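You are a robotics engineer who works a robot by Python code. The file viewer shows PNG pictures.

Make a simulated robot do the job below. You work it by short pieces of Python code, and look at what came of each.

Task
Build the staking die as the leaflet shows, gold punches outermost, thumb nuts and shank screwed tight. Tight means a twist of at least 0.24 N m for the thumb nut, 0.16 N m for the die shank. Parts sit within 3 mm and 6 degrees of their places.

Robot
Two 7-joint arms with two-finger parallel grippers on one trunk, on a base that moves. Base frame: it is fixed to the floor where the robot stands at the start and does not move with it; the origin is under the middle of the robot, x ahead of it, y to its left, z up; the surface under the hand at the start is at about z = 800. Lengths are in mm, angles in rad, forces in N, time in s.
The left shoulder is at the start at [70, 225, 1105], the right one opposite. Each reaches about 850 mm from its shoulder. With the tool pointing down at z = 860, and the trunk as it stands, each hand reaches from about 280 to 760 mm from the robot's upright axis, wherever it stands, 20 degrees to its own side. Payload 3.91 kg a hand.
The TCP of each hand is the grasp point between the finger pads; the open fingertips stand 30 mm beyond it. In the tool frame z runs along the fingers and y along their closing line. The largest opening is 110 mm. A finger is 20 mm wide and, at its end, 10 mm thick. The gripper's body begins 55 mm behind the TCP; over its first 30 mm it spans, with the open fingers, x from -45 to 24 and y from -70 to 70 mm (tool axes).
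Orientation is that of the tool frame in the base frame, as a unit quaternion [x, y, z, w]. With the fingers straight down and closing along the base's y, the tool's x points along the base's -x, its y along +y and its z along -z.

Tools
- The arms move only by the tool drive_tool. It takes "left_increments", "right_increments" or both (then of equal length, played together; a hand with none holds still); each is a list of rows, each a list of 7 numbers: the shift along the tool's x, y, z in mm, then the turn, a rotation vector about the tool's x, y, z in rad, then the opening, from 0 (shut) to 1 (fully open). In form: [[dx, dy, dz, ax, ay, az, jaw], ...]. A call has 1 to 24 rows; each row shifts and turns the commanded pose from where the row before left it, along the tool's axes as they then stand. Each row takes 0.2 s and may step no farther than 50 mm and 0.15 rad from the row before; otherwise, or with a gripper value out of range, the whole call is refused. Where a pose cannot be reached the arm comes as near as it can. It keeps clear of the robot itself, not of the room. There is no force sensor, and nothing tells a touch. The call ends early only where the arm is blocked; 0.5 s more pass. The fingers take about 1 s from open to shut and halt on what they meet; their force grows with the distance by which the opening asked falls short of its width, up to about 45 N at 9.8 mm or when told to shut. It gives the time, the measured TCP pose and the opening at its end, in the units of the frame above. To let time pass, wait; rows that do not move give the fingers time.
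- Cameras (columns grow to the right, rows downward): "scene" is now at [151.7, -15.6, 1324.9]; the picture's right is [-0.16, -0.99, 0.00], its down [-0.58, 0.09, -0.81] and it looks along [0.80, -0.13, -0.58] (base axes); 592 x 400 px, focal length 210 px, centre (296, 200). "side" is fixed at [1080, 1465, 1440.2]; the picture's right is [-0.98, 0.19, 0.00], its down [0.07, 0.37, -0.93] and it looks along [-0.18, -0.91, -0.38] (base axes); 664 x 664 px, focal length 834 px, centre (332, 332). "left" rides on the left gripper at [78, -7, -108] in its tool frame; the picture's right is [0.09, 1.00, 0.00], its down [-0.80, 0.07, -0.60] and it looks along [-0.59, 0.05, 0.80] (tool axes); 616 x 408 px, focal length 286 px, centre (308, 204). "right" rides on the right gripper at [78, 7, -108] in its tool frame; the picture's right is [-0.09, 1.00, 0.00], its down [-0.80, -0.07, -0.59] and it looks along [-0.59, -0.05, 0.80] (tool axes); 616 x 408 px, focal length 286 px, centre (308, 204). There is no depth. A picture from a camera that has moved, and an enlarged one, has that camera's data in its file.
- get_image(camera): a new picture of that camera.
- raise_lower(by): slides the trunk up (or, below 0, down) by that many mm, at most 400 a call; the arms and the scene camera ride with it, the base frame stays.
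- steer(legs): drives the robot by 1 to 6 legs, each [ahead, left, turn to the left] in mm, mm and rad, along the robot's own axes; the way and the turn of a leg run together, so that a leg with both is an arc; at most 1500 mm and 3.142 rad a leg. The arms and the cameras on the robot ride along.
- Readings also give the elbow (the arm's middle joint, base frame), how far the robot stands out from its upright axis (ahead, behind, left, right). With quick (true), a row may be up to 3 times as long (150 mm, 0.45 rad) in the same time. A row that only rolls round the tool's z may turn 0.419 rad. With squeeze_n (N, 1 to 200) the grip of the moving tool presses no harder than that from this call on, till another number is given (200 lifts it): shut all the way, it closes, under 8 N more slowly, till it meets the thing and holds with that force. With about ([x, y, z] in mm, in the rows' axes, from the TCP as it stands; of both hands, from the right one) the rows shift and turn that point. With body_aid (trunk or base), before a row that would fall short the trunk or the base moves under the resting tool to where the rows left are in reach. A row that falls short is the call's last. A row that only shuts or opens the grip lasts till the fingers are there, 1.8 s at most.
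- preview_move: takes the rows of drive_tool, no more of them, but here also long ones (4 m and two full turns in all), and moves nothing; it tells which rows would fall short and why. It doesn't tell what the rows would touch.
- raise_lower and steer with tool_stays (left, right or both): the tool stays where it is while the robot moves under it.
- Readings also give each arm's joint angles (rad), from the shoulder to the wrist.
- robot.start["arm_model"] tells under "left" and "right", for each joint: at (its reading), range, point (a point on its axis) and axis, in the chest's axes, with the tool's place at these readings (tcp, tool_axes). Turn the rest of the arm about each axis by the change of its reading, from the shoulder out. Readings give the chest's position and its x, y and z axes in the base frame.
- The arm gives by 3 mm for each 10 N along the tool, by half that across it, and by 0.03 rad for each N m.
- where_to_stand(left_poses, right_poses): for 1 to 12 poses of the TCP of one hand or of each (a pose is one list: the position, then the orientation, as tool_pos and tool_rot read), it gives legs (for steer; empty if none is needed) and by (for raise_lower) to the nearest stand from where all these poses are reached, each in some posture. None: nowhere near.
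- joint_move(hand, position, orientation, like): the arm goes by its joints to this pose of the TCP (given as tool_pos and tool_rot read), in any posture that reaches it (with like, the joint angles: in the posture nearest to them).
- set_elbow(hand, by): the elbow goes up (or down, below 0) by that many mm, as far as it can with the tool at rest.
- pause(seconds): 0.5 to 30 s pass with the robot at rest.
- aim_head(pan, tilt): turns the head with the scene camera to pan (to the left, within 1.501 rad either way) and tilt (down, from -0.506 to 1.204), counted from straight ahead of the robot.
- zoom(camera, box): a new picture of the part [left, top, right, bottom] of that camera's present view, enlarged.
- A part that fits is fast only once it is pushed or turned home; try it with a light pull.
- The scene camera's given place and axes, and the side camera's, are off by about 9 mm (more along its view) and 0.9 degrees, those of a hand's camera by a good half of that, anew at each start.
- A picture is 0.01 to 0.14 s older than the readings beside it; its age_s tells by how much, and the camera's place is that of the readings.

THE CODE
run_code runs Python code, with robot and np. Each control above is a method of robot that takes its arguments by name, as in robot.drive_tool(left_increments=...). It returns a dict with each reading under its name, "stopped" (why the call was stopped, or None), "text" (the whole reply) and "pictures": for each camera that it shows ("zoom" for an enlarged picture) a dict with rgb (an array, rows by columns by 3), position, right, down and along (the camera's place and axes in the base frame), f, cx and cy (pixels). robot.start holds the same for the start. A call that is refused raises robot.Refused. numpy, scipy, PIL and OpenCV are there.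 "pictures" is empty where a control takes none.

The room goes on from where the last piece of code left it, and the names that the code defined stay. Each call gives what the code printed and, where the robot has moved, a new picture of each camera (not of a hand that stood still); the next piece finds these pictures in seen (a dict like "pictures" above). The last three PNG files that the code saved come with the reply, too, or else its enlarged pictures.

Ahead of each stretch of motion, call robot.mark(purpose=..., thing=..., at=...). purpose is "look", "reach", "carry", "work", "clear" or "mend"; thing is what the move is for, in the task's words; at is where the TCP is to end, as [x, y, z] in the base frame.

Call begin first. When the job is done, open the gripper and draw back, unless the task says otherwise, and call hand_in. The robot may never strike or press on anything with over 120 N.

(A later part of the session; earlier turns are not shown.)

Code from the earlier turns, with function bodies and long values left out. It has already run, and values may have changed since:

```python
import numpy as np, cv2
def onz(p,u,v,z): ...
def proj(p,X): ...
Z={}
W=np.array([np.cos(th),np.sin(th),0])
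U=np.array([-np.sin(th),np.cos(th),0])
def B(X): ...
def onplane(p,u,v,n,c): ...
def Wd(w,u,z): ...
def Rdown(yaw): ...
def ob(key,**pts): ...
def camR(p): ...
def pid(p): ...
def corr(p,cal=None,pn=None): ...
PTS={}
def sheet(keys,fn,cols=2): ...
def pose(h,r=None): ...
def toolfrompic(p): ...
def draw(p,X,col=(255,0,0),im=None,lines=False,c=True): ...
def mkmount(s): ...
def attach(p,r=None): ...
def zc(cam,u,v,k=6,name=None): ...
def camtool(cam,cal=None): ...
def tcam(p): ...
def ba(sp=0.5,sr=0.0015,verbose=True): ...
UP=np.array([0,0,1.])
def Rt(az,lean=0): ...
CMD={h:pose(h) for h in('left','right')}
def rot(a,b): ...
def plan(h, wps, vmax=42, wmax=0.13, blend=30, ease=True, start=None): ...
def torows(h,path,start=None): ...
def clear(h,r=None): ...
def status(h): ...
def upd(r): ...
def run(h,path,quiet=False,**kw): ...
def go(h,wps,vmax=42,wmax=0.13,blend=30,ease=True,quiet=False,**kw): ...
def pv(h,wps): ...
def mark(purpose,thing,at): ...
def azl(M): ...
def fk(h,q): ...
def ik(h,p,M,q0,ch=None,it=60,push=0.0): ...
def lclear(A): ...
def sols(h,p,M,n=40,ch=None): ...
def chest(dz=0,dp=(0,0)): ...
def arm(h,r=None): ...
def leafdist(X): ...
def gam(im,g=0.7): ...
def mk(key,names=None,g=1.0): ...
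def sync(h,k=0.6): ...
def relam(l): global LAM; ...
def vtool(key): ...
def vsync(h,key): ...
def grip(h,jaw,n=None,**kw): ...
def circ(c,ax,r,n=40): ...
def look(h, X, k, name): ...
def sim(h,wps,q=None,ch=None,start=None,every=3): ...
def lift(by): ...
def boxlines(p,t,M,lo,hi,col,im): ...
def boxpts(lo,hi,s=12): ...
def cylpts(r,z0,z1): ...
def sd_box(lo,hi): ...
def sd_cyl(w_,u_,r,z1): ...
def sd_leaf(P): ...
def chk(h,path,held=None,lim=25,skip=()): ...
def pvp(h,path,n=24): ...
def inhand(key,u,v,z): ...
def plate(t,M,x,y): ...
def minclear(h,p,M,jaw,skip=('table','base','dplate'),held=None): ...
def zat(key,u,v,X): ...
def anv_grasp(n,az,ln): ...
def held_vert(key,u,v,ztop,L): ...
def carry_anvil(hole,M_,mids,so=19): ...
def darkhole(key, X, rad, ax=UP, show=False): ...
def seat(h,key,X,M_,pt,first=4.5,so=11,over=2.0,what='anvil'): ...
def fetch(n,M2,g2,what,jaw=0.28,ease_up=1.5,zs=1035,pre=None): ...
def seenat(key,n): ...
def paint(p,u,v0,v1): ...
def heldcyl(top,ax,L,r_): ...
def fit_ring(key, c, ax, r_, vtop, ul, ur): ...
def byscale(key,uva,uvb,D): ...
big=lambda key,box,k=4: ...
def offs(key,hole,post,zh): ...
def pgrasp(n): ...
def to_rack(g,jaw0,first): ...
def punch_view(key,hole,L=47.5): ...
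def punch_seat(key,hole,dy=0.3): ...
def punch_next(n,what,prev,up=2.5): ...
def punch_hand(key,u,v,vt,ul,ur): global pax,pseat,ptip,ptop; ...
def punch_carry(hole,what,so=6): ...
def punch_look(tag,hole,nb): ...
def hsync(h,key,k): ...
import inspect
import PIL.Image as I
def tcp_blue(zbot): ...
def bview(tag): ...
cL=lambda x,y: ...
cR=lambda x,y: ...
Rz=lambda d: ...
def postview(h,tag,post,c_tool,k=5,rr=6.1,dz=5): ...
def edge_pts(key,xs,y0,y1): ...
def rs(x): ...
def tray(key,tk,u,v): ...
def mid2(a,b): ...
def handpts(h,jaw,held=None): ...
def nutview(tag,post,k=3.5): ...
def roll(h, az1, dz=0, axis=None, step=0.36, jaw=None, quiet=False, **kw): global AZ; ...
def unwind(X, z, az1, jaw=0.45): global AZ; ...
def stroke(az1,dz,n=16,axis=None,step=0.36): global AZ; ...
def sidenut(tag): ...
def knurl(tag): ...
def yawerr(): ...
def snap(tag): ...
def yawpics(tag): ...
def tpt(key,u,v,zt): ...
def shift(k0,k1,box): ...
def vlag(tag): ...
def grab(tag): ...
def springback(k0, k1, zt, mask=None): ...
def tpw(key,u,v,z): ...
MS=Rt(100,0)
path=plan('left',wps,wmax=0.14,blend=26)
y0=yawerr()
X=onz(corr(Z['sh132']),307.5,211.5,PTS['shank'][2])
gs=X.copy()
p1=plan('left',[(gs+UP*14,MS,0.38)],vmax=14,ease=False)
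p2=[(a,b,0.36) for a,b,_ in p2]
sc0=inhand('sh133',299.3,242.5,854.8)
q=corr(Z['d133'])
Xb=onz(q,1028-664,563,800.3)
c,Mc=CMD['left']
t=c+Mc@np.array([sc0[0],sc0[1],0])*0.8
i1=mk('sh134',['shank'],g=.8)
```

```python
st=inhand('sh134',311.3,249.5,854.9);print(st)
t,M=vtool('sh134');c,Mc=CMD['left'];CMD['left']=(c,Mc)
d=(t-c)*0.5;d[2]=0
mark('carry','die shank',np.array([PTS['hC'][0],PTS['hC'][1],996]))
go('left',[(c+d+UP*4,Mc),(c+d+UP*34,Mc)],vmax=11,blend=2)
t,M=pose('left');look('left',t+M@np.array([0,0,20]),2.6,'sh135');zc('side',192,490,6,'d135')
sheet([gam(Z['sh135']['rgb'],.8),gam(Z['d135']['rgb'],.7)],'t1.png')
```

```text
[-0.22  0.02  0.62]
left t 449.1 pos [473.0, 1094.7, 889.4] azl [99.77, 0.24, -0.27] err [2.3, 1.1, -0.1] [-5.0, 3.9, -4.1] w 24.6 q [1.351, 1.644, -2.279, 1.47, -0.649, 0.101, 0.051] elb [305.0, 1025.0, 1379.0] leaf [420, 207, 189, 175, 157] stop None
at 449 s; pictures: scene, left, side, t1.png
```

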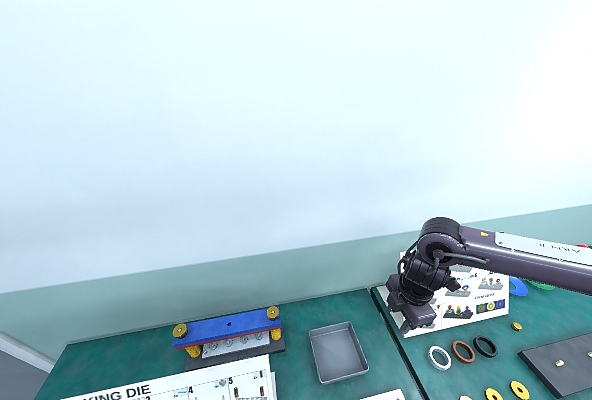

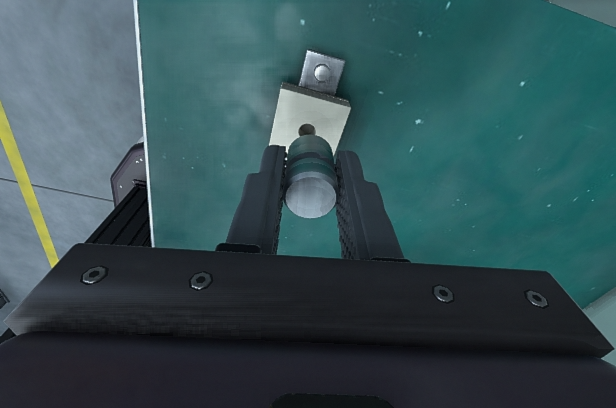

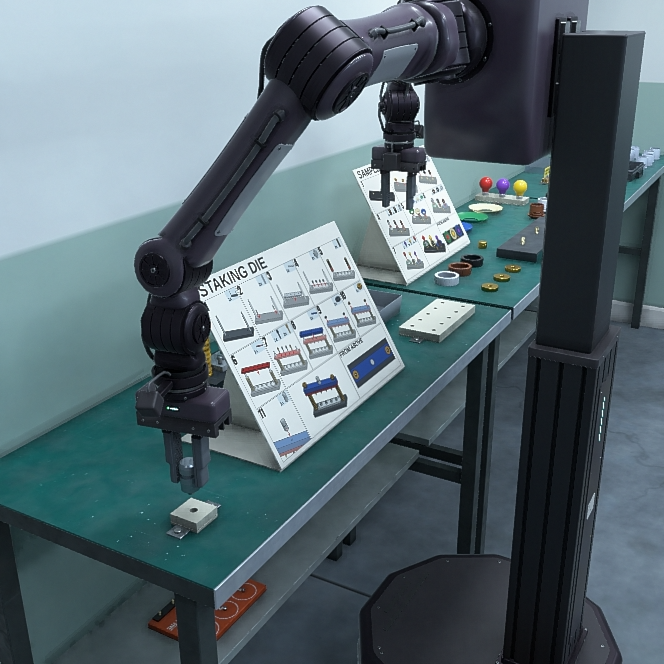

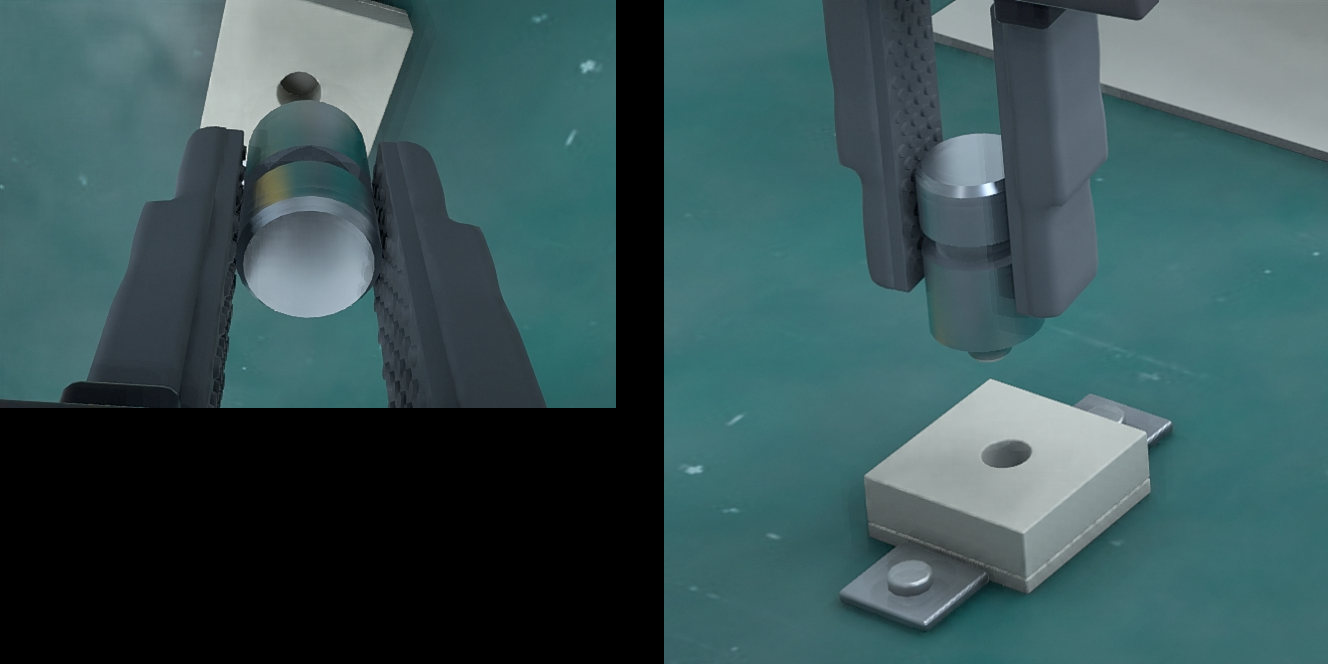

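```python
tc=tcam(Z['sh135']);ez=np.array([0,0,1.])
for nm,cc,r_ in(('top',st,11.0),('bottom',st+ez*39.4,12.4),('bottom+0.5x',st+ez*39.4+np.array([.5,0,0]),12.4)):
    P=np.array([proj(tc,x) for x in circ(cc,ez,r_)]);print(nm,P.min(0),P.max(0),P[P[:,1].argmin()])
tn=vtool('sh135');o,d=tray('d135',tn,990-664,360);print('stub front edge ray',[(o+d*(z-o[2])/d[2]).round(1) for z in (46,47,48,49)])
o,d=tray('d135',tn,988-664,351);print('body front edge ray',[(o+d*(z-o[2])/d[2]).round(1) for z in (39,40,41)])
print(B(onz(corr(Z['d135']),1006.5-664,453.5,815.5)),B(onz(corr(Z['sh135']),299,91.5,815.5)))
```

```text
top [242.98 208.49] [374.3  316.09] [311.34 208.49]
bottom [247.88 101.21] [365.84 208.02] [309.21 101.21]
bottom+0.5x [248.    98.85] [366.18 206.06] [309.45  98.85]
stub front edge ray [array([ 6.1, -3.8, 46. ]), array([ 4.8, -3. , 47. ]), array([ 3.4, -2.2, 48. ]), array([ 2.1, -1.4, 49. ])]
body front edge ray [array([12.7, -7.5, 39. ]), array([11.3, -6.7, 40. ]), array([10. , -5.8, 41. ])]
[ 470.6  1094.39  815.5 ] [ 471.41 1094.4   815.5 ]
at 449 s; pictures: none, as the robot has not moved
```

```python
stip=np.array([0.0,-0.3,48.0]);A0=182;MA=Rt(A0,0)
HC=PTS['hC'].copy();HC[2]=955.2
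tgs=HC-MA@stip
t0,M0=CMD['left']
wps=[(t0+UP*70+W*25,MS),(Wd(655,1015,1035),Rt(112,0)),(Wd(708,850,1068),Rt(142,0)),(tgs+UP*62+U*70,Rt(172,0)),(tgs+UP*48+U*8,MA),(tgs+UP*28,MA)]
path=plan('left',wps,blend=22,wmax=0.14);b=chk('left',path,heldcyl(st,ez,48,12.5),lim=30)
if pvp('left',path) and not [k for k,v in b.items() if v[0]<8 and k[1]!='shank']:
    mark('carry','die shank',tgs-UP*4);run('left',path)
    def shview(tag):
        t,M=pose('left');look('left',t+M@np.array([0,0,45.]),4,'h'+tag);i0=mk('h'+tag,['hC'],g=.75)
        look('left',PTS['topL'],6,'hL'+tag);look('left',PTS['topR'],6,'hR'+tag);i1=mk('hL'+tag,['topL'],g=.8);i2=mk('hR'+tag,['topR'],g=.8)
        zc('scene',228,320,6,'s'+tag);i3=mk('s'+tag,['hC'],g=.8)
        t,M=vtool('h'+tag);print('tool',B(t),azl(M),'tip-hole',B(t+M@stip-HC));sheet([i0,i3,i1,i2],'t1.png')
    shview('136')
```

```text
near: {'fing-shank': (23.5, 0), 'held-shank': (4.9, 0), 'held-blue': (28.3, 17)} rows 18
every row is in reach
left t 453.8 pos [715.7, 625.8, 1031.5] azl [-178.21, 0.04, -0.11] err [0.6, -0.0, 0.3] [-1.9, -0.7, -3.6] w 24.6 q [1.587, 0.562, -1.887, 1.682, -1.26, -0.023, 2.73] elb [578.0, 862.0, 1385.0] leaf [321, 268, 205, 167, 132] stop None
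h136 {'hC': [307.5, 114.7]}
hL136 {'topL': [307.1, 200.4]}
hR136 {'topR': [313.4, 206.4]}
s136 {'hC': [298.5, 223.6]}
tool [ 715.71  625.55 1031.71] [-178.22, 0.03, -0.1] tip-hole [ 0.58 -0.32 28.51]
at 454 s; pictures: scene, left, side, t1.png
```

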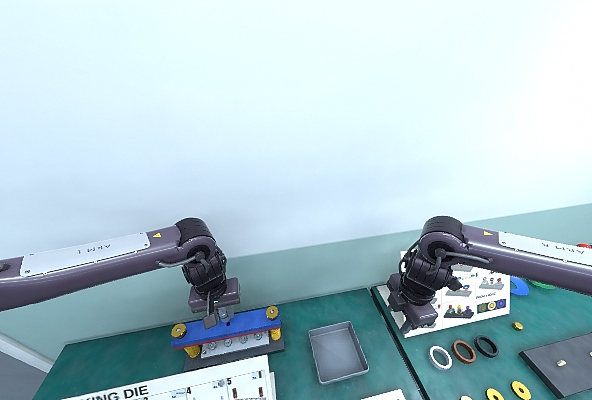

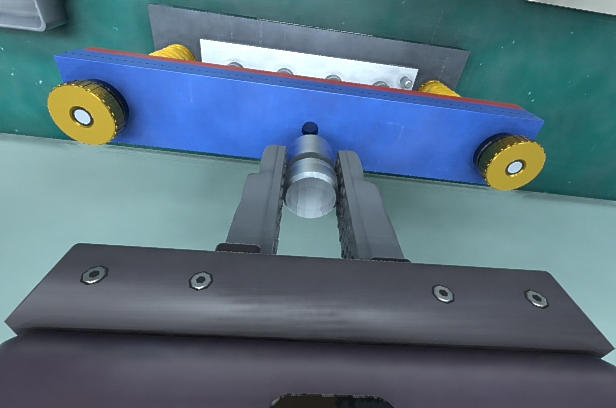

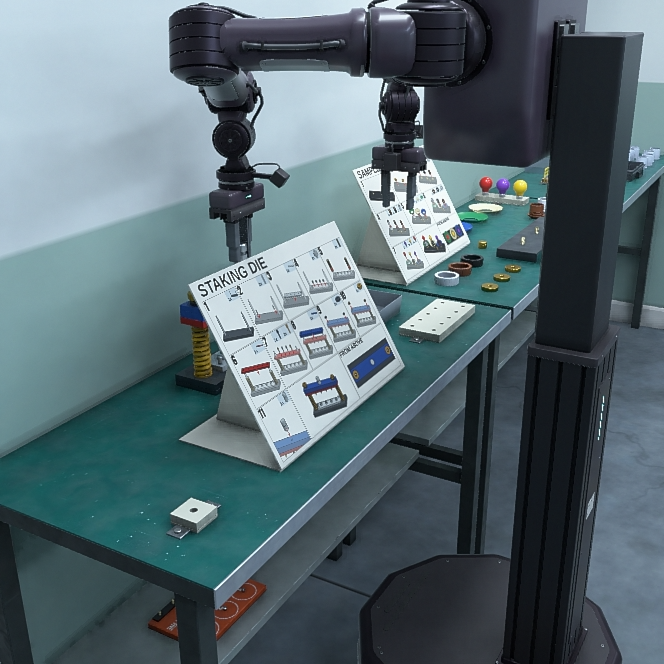

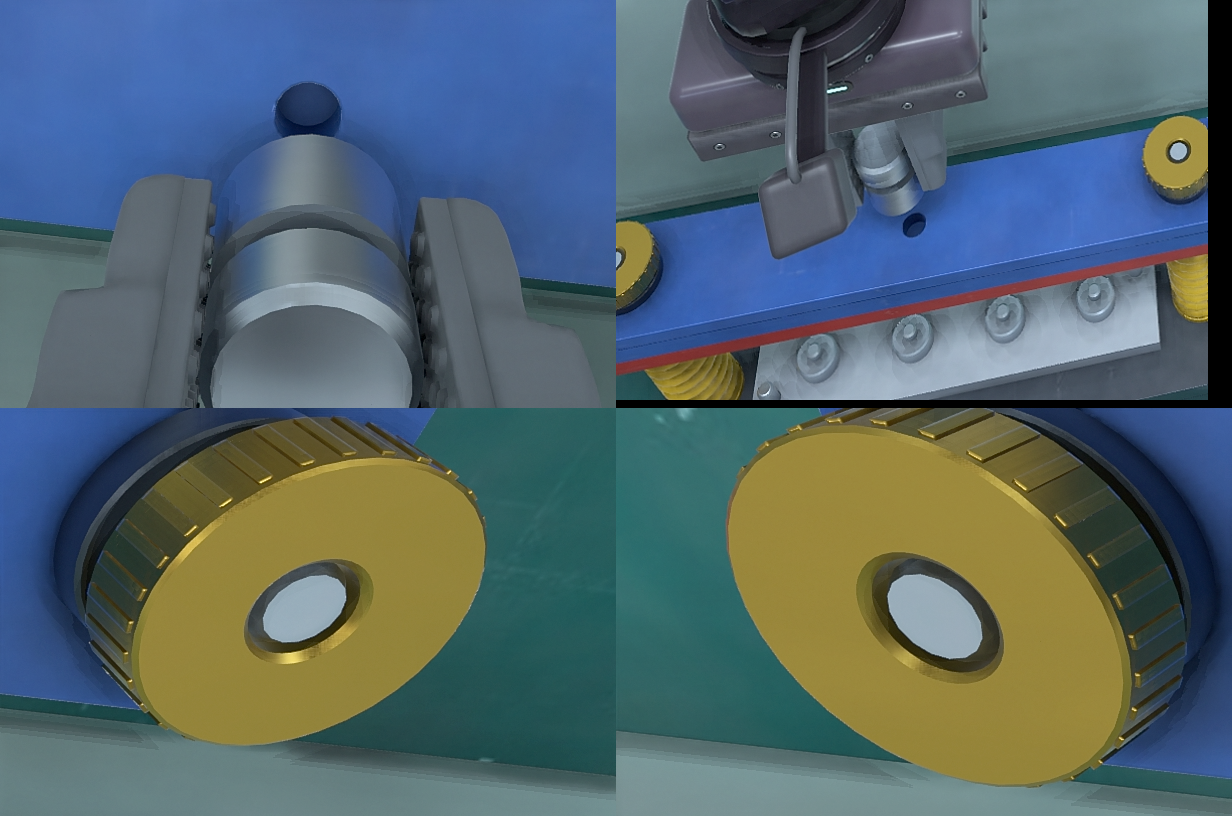

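```python
ob('h136',hC=(308,114));ob('hL136',topL=(304.5,201));ob('hR136',topR=(320,208.3));ob('s136',hC=(298.3,224.7));ba(verbose=['hC','topL','topR'])
HC=PTS['hC'].copy();print(B(HC));tgs=HC-MA@stip
t,M=vtool('h136');c,Mc=CMD['left'];CMD['left']=(c+0.5*(t-c),Mc)
go('left',[(tgs+UP*3,MA)],vmax=9)
shview('137')
```

```text
cost 88.2 n 358
left [-1.38, 1.11, 8.98] [2.4, 1.7, 0.5] sd [0.28, 0.25, 0.36] [1.1, 1.0, 0.8]
right [-0.57, -1.86, 8.99] [3.7, 5.5, -5.8] sd [0.2, 0.23, 0.28] [1.0, 0.8, 0.8]
scene [-1.29, 3.68, 12.11] [-1.2, 9.6, 18.1] sd [1.52, 1.32, 1.14] [2.0, 1.9, 1.4]
side [-3.9, 1.73, -4.92] [8.4, 9.5, 10.8] sd [1.56, 1.82, 1.4] [1.2, 1.0, 1.2]
topR [714.53, 497.94, 976.58] [0.26, 0.38, 0.65]
topL [715.65, 753.82, 976.6] [0.2, 0.19, 0.34]
hC [715.18, 625.52, 955.39] [0.34, 0.29, 0.79]
[715.18 625.52 955.39]
left t 455.0 pos [715.0, 626.1, 1006.4] azl [-178.21, 0.04, -0.11] err [-0.1, 0.3, 0.0] [-1.9, -0.7, -3.6] w 24.6 q [1.536, 0.541, -1.918, 1.637, -1.204, -0.056, 2.705] elb [582.0, 857.0, 1375.0] leaf [310, 246, 185, 151, 131] stop None
h137 {'hC': [303.6, 185.3]}
hL137 {'topL': [312.7, 204.8]}
hR137 {'topR': [277.5, 200.7]}
s137 {'hC': [299.9, 227.9]}
tool [ 715.42  626.3  1005.81] [-178.19, -0.01, -0.14] tip-hole [0.25 0.36 2.42]
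at 455 s; pictures: scene, left, side, t1.png
```

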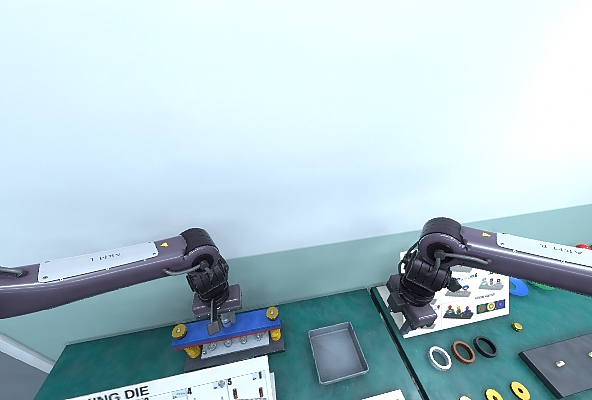

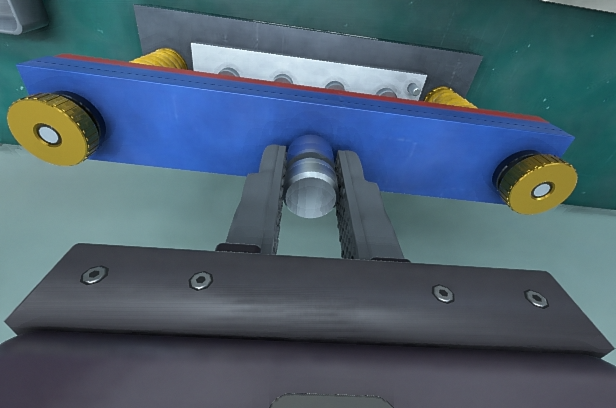

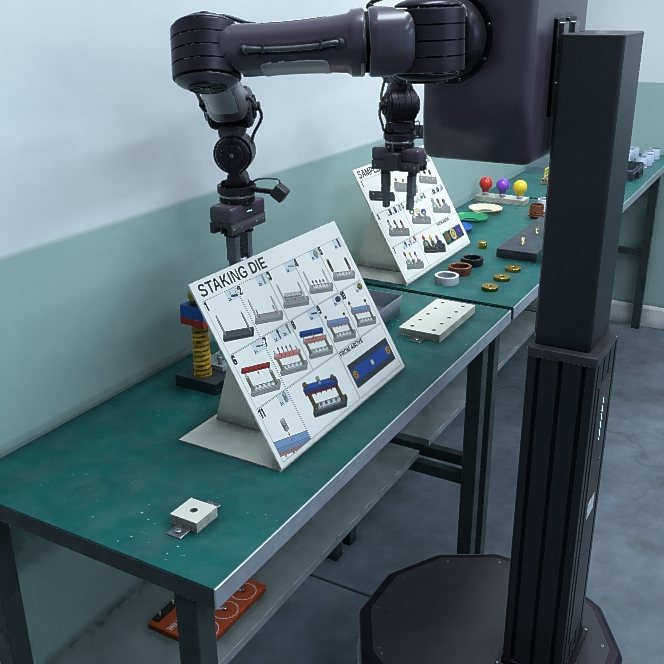

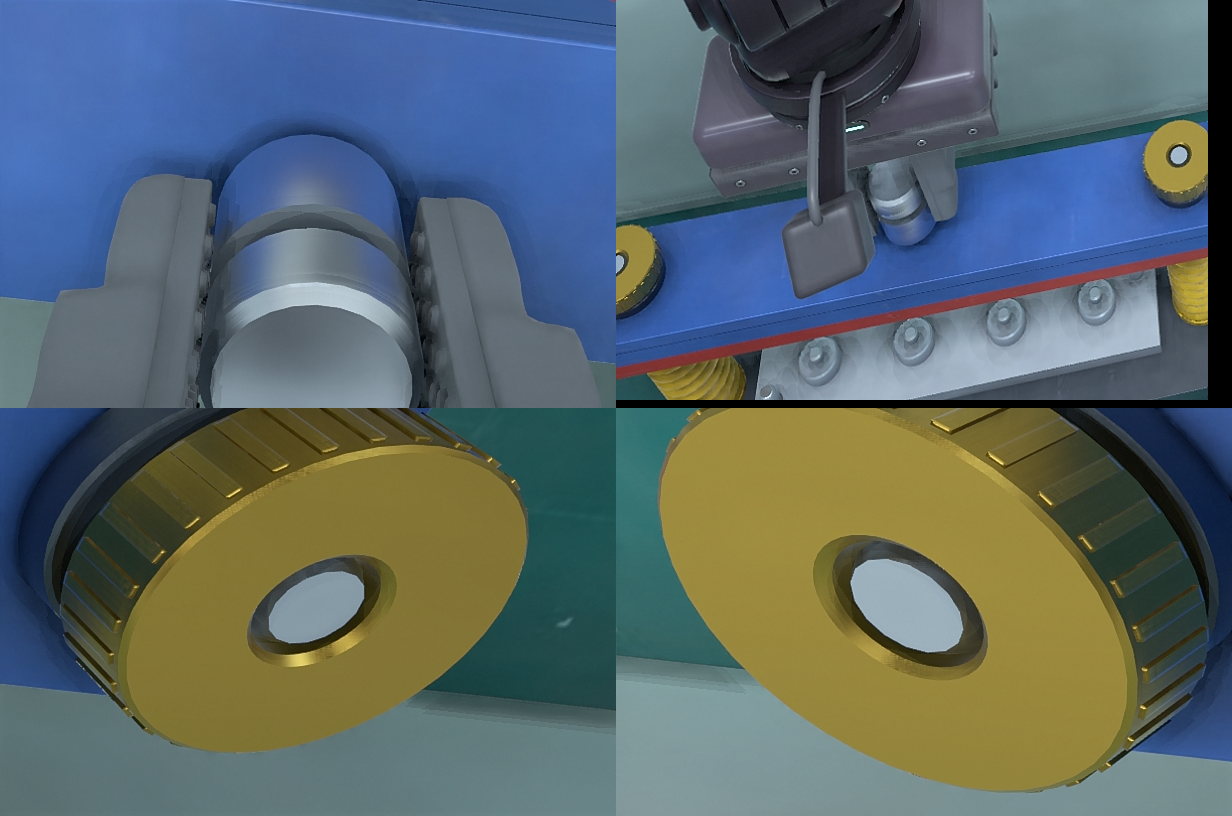

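```python
ob('hL137',topL=(316.5,200.3));ob('hR137',topR=(291,197));ba(verbose=False)
HC=PTS['hC'].copy()
t,M=vtool('h137');e=B(t+M@stip-HC);print('tip-hole',e)
if np.hypot(e[0],e[1])<1.4:
    c,Mc=CMD['left'];d=-(W*e[0]+U*e[1])*0.7
    go('left',[(c+d-UP*1.2,Mc),(c+d-UP*6.5,Mc)],vmax=2.5,blend=0.5)
    shview('138')
```

```text
cost 89.3 n 360
tip-hole [ 0.38 -0.2   3.01]
left t 456.0 pos [715.0, 625.2, 1001.7] azl [-178.21, 0.04, -0.11] err [0.1, -0.7, 1.8] [-1.9, -0.7, -3.6] w 24.6 q [1.527, 0.539, -1.922, 1.63, -1.196, -0.063, 2.7] elb [580.0, 859.0, 1375.0] leaf [306, 241, 181, 148, 131] stop None
h138 {'hC': [310.9, 197.0]}
hL138 {'topL': [310.0, 197.6]}
hR138 {'topR': [254.5, 197.8]}
s138 {'hC': [299.2, 227.6]}
tool [ 715.51  625.34 1001.83] [-178.21, 0.08, -0.07] tip-hole [ 0.36 -0.63 -1.41]
at 456 s; pictures: scene, left, side, t1.png
```

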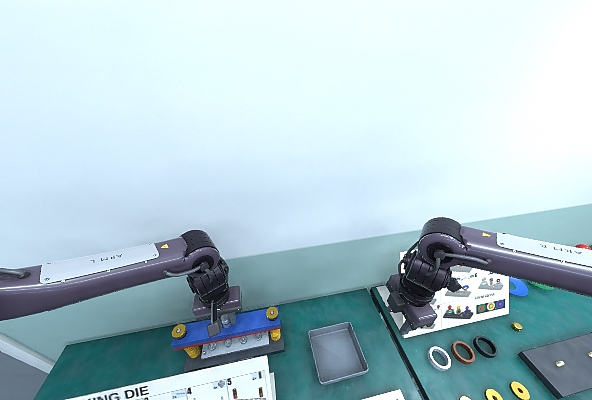

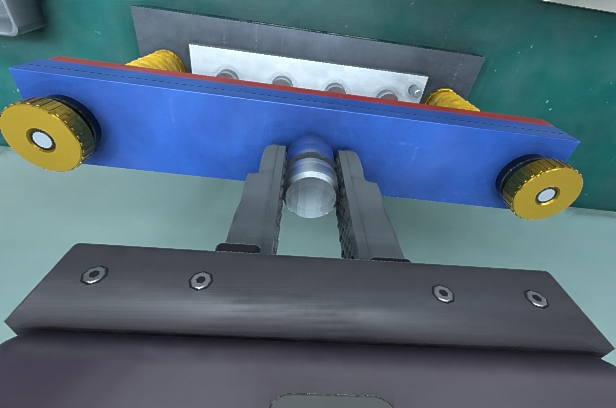

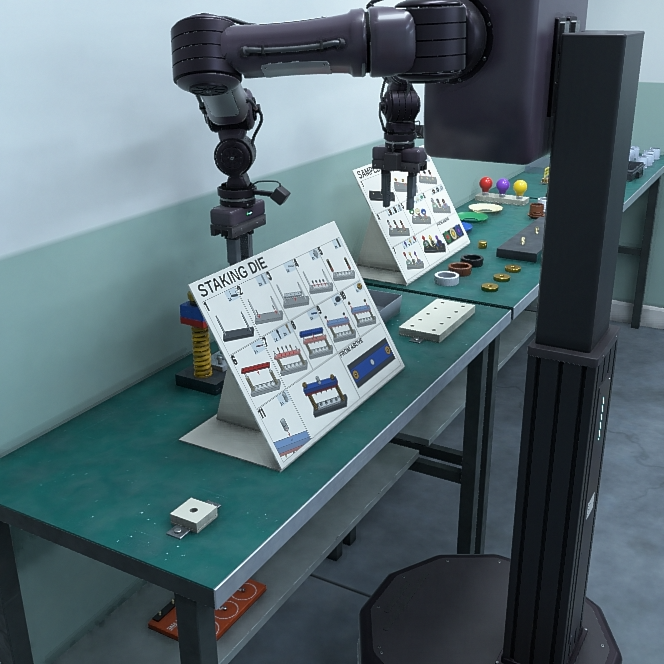

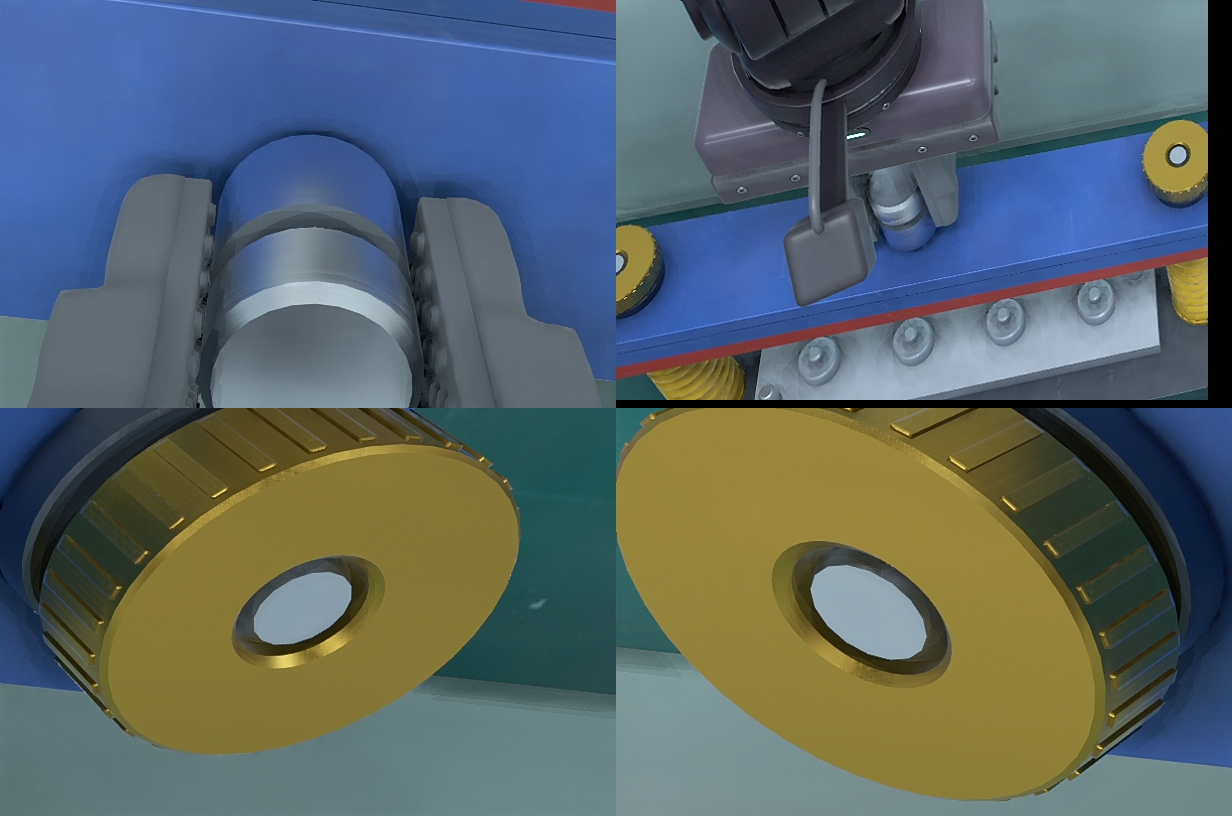

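```python
ob('hL138',topL=(302.3,200.3));ob('hR138',topR=(252.3,204.3));ba(verbose=False)
t,M=vtool('h138');print('tip-hole',B(t+M@stip-PTS['hC']))
AZ=A0;c,Mc=CMD['left']
pth=[(c,Rt(a,0),0.23) for a in range(182,-145,-5)];chk('left',pth,lim=25)
mark('work','die shank',c-UP*1.4)
roll('left',-140,dz=-1.5,axis=stip,step=0.33)
def shview2(tag):
    t,M=pose('left');look('left',t+M@np.array([0,0,20.]),3,'h'+tag);p=Z['h'+tag]
    im=gam(p['rgb'],.75).copy();im=draw(tcam(p),circ(st,ez,11),(255,0,0),im=im,lines=True,c=False)
    zc('scene',228,320,6,'s'+tag);zc('side',240,255,6,'d'+tag)
    t,M=vtool('h'+tag);print('tool',B(t),azl(M),'tip-hole',B(t+M@stip-PTS['hC']))
    sheet([im,gam(Z['s'+tag]['rgb'],.8),gam(Z['d'+tag]['rgb'],.7)[200:608]],'t1.png')
shview2('139')
```

```text
cost 90.0 n 362
tip-hole [-0.06 -0.29 -1.49]
near: {'fing-blue': (15.6, 65), 'cam-wall': (15.5, 39)} rows 66
left t 460.2 pos [715.3, 625.9, 1001.6] azl [-140.06, 0.11, 0.0] err [0.6, 0.0, 3.2] [1.3, -1.5, -1.1] w 24.6 q [1.81, 0.382, -2.342, 1.688, -0.869, 0.143, -2.733] elb [595.0, 816.0, 1443.0] leaf [371, 233, 180, 147, 130] stop None
tool [ 715.31  625.8  1001.03] [-140.1, 0.08, -0.05] tip-hole [ 0.37  0.   -2.31]
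at 460 s; pictures: scene, left, side, t1.png
```

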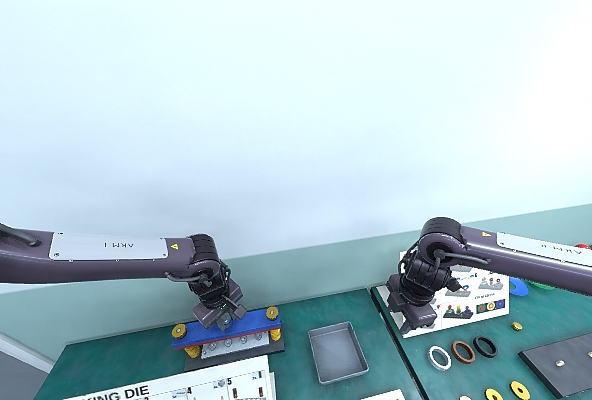

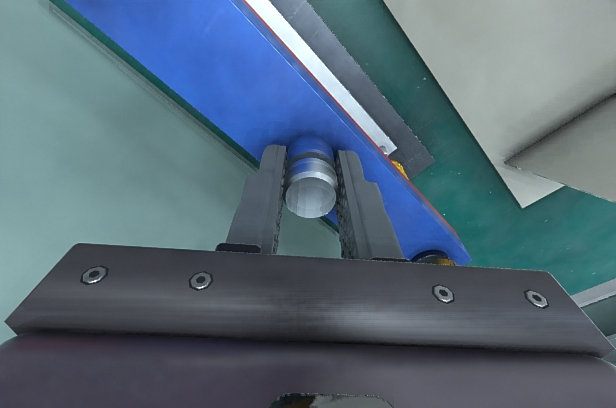

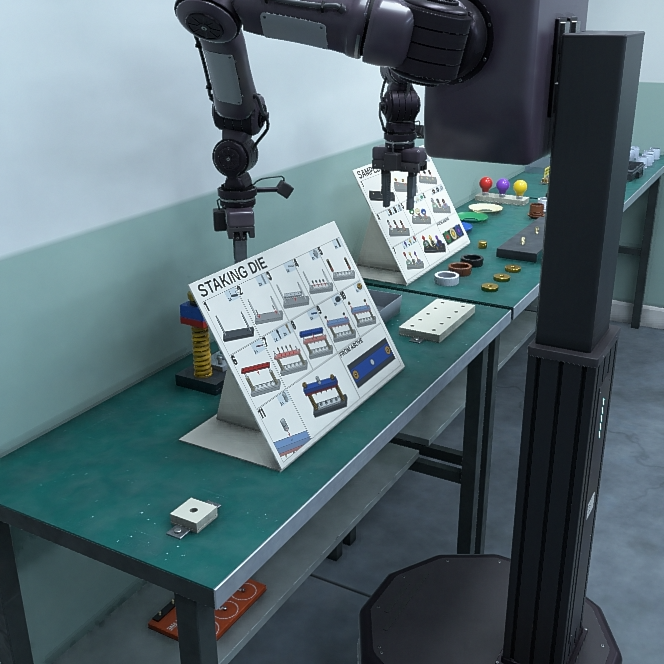

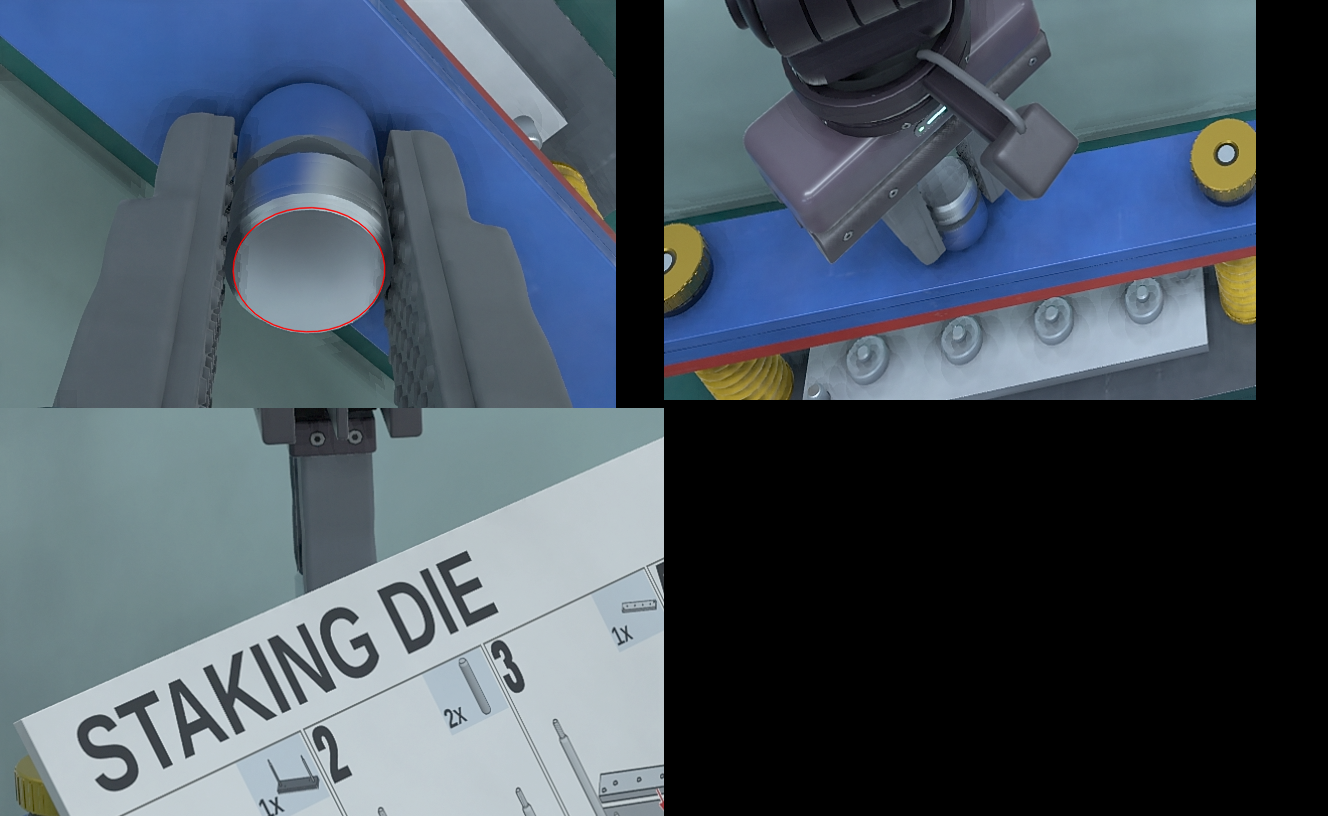

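```python
c,Mc=CMD['left']
go('left',[(c+UP*6.0,Mc)],vmax=3)
shview2('140')
ims=[]
for k in ('s138','s139','s140'):
    q=corr(Z[k]);cpx=proj(q,PTS['hC']);x0,y0=int(round(cpx[0]))-50,int(round(cpx[1]))-60;print(k,cpx-[x0,y0])
    ims.append(cv2.resize(gam(Z[k]['rgb'],.7)[y0:y0+100,x0:x0+90],None,fx=5,fy=5,interpolation=cv2.INTER_CUBIC))
I.fromarray(np.hstack(ims)).save('t2.png')
```

```text
left t 460.9 pos [715.3, 625.9, 1001.7] azl [-140.29, 0.11, 0.0] err [0.6, 0.0, -2.7] [1.3, -1.5, -5.1] w 24.6 q [1.815, 0.386, -2.344, 1.698, -0.869, 0.14, -2.733] elb [594.0, 821.0, 1444.0] leaf [371, 234, 181, 147, 130] stop None
tool [ 715.31  625.81 1001.13] [-140.34, 0.08, -0.04] tip-hole [ 0.37  0.01 -2.22]
s138 [50.23 59.53]
s139 [50.24 60.32]
s140 [50.03 60.1 ]
at 461 s; pictures: scene, side, t1.png, t2.png
```

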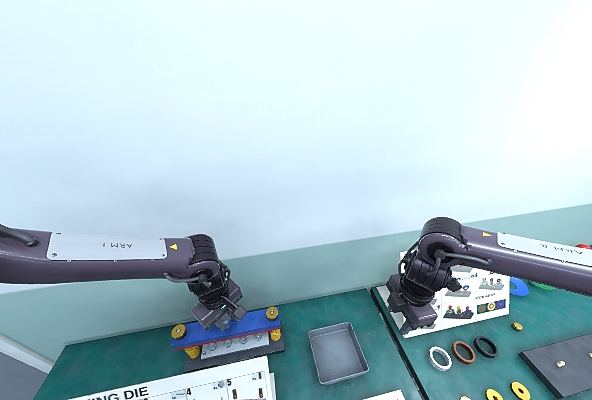

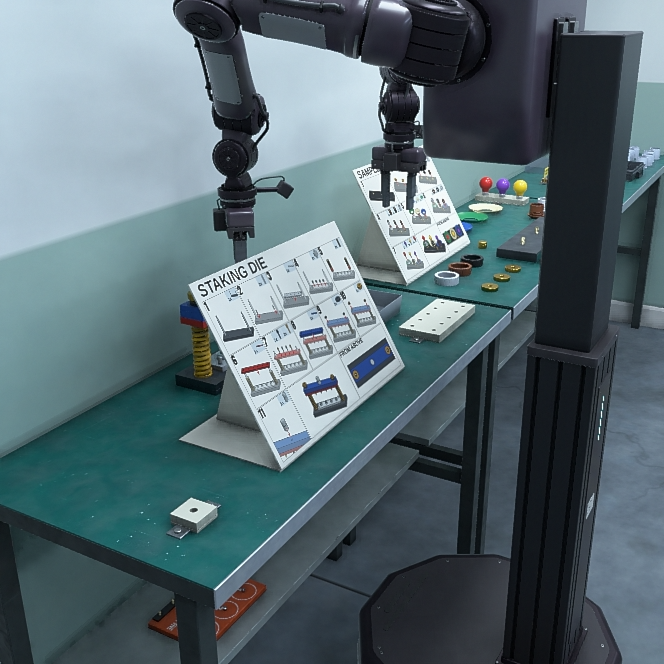

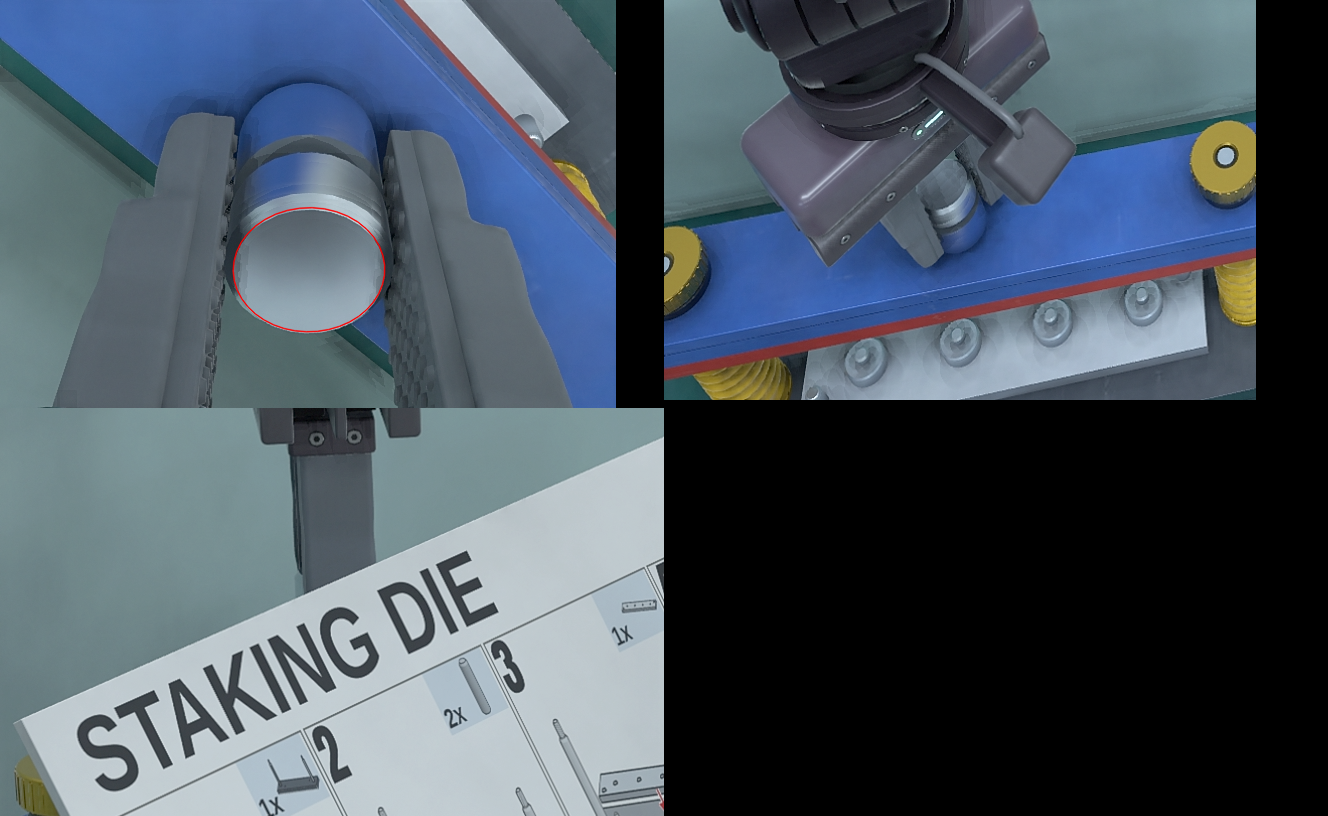

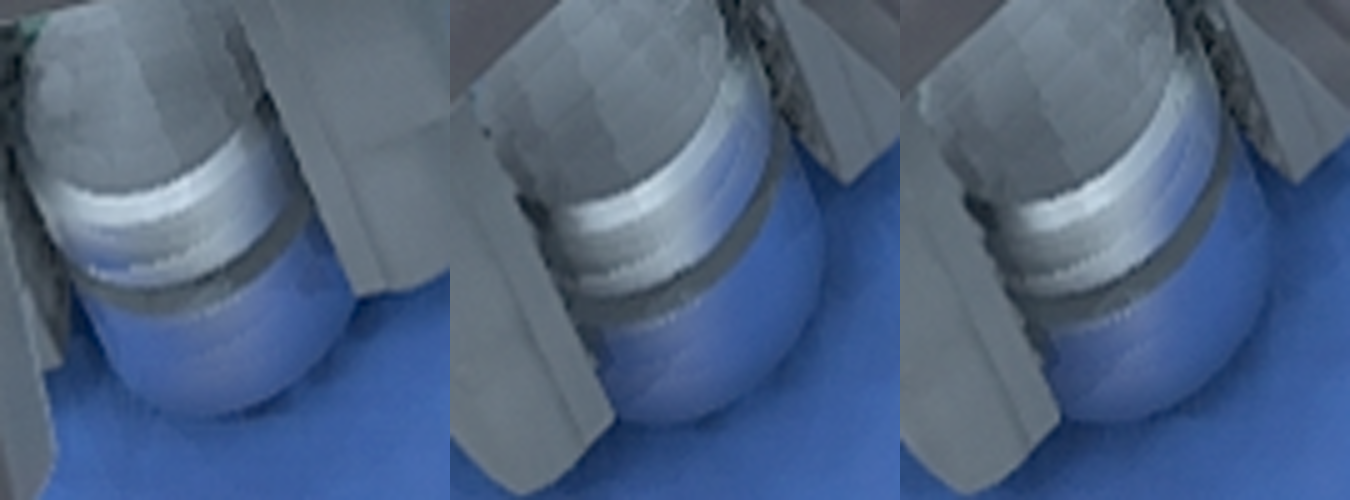

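```python
XS=Wd(715.1,625.6,0);zc_=1000.4
c,Mc=CMD['left'];run('left',[(c-UP*2.5,Mc,0.0)],quiet=True)
for i in range(3):
    mark('work','die shank',np.array([XS[0],XS[1],zc_-1.35]))
    unwind(XS,zc_,186,jaw=0.37)
    stroke(-144,-1.35,n=30);zc_-=1.35
    if yawerr()>5: break
shview2('141')
def shcrop(keys):
    ims=[]
    for k in keys:
        q=corr(Z[k]);cpx=proj(q,PTS['hC']);x0,y0=int(round(cpx[0]))-50,int(round(cpx[1]))-60;print(k,cpx-[x0,y0])
        ims.append(cv2.resize(gam(Z[k]['rgb'],.7)[y0:y0+100,x0:x0+90],None,fx=5,fy=5,interpolation=cv2.INTER_CUBIC))
    I.fromarray(np.hstack(ims)).save('t2.png')
shcrop(['s140','s141'])
```

```text
left t 465.4 pos [715.4, 625.8, 998.7] azl [-173.97, 0.07, 0.14] err [0.3, 0.2, -1.7] [2.6, -1.0, 0.6] w 40.5 q [1.388, 0.562, -1.733, 1.592, -1.312, -0.162, 2.71] elb [574.0, 867.0, 1340.0] leaf [274, 242, 181, 149, 132] stop None
left t 470.4 pos [715.8, 626.5, 998.5] azl [-144.07, 0.11, 0.01] err [0.7, 0.9, -0.5] [1.2, -1.6, -1.3] w 24.4 q [1.791, 0.384, -2.335, 1.677, -0.874, 0.131, -2.81] elb [594.0, 823.0, 1440.0] leaf [369, 232, 180, 147, 131] stop None
left t 474.9 pos [715.6, 626.1, 998.1] azl [-173.71, -0.18, 0.18] err [0.5, 0.5, -0.9] [2.9, 3.4, 5.0] w 41.3 q [1.396, 0.565, -1.735, 1.602, -1.319, -0.159, 2.719] elb [575.0, 868.0, 1339.0] leaf [273, 240, 179, 147, 131] stop None
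left t 480.0 pos [714.7, 625.3, 996.7] azl [-144.3, 0.0, 0.0] err [-0.4, -0.3, -1.0] [0.0, 0.0, -5.3] w 24.3 q [1.77, 0.394, -2.311, 1.669, -0.894, 0.12, -2.829] elb [593.0, 822.0, 1438.0] leaf [366, 231, 178, 146, 130] stop None
left t 484.2 pos [715.5, 625.2, 998.5] azl [-173.82, 0.03, -0.11] err [0.4, -0.4, 0.8] [-1.8, -0.8, 3.1] w 40.2 q [1.361, 0.565, -1.702, 1.59, -1.323, -0.185, 2.704] elb [572.0, 868.0, 1335.0] leaf [270, 240, 180, 147, 131] stop None
left t 489.2 pos [715.6, 625.4, 996.8] azl [-143.96, -0.22, -0.12] err [0.5, -0.2, 0.5] [-4.1, 1.9, 0.7] w 24.7 q [1.81, 0.368, -2.365, 1.679, -0.846, 0.152, -2.794] elb [591.0, 817.0, 1446.0] leaf [371, 228, 177, 144, 130] stop None
tool [715.57 625.06 996.2 ] [-144.02, -0.26, -0.05] tip-hole [ 0.38 -0.92 -7.14]
s140 [50.03 60.1 ]
s141 [50.48 60.13]
at 489 s; pictures: scene, left, side, t1.png, t2.png
```

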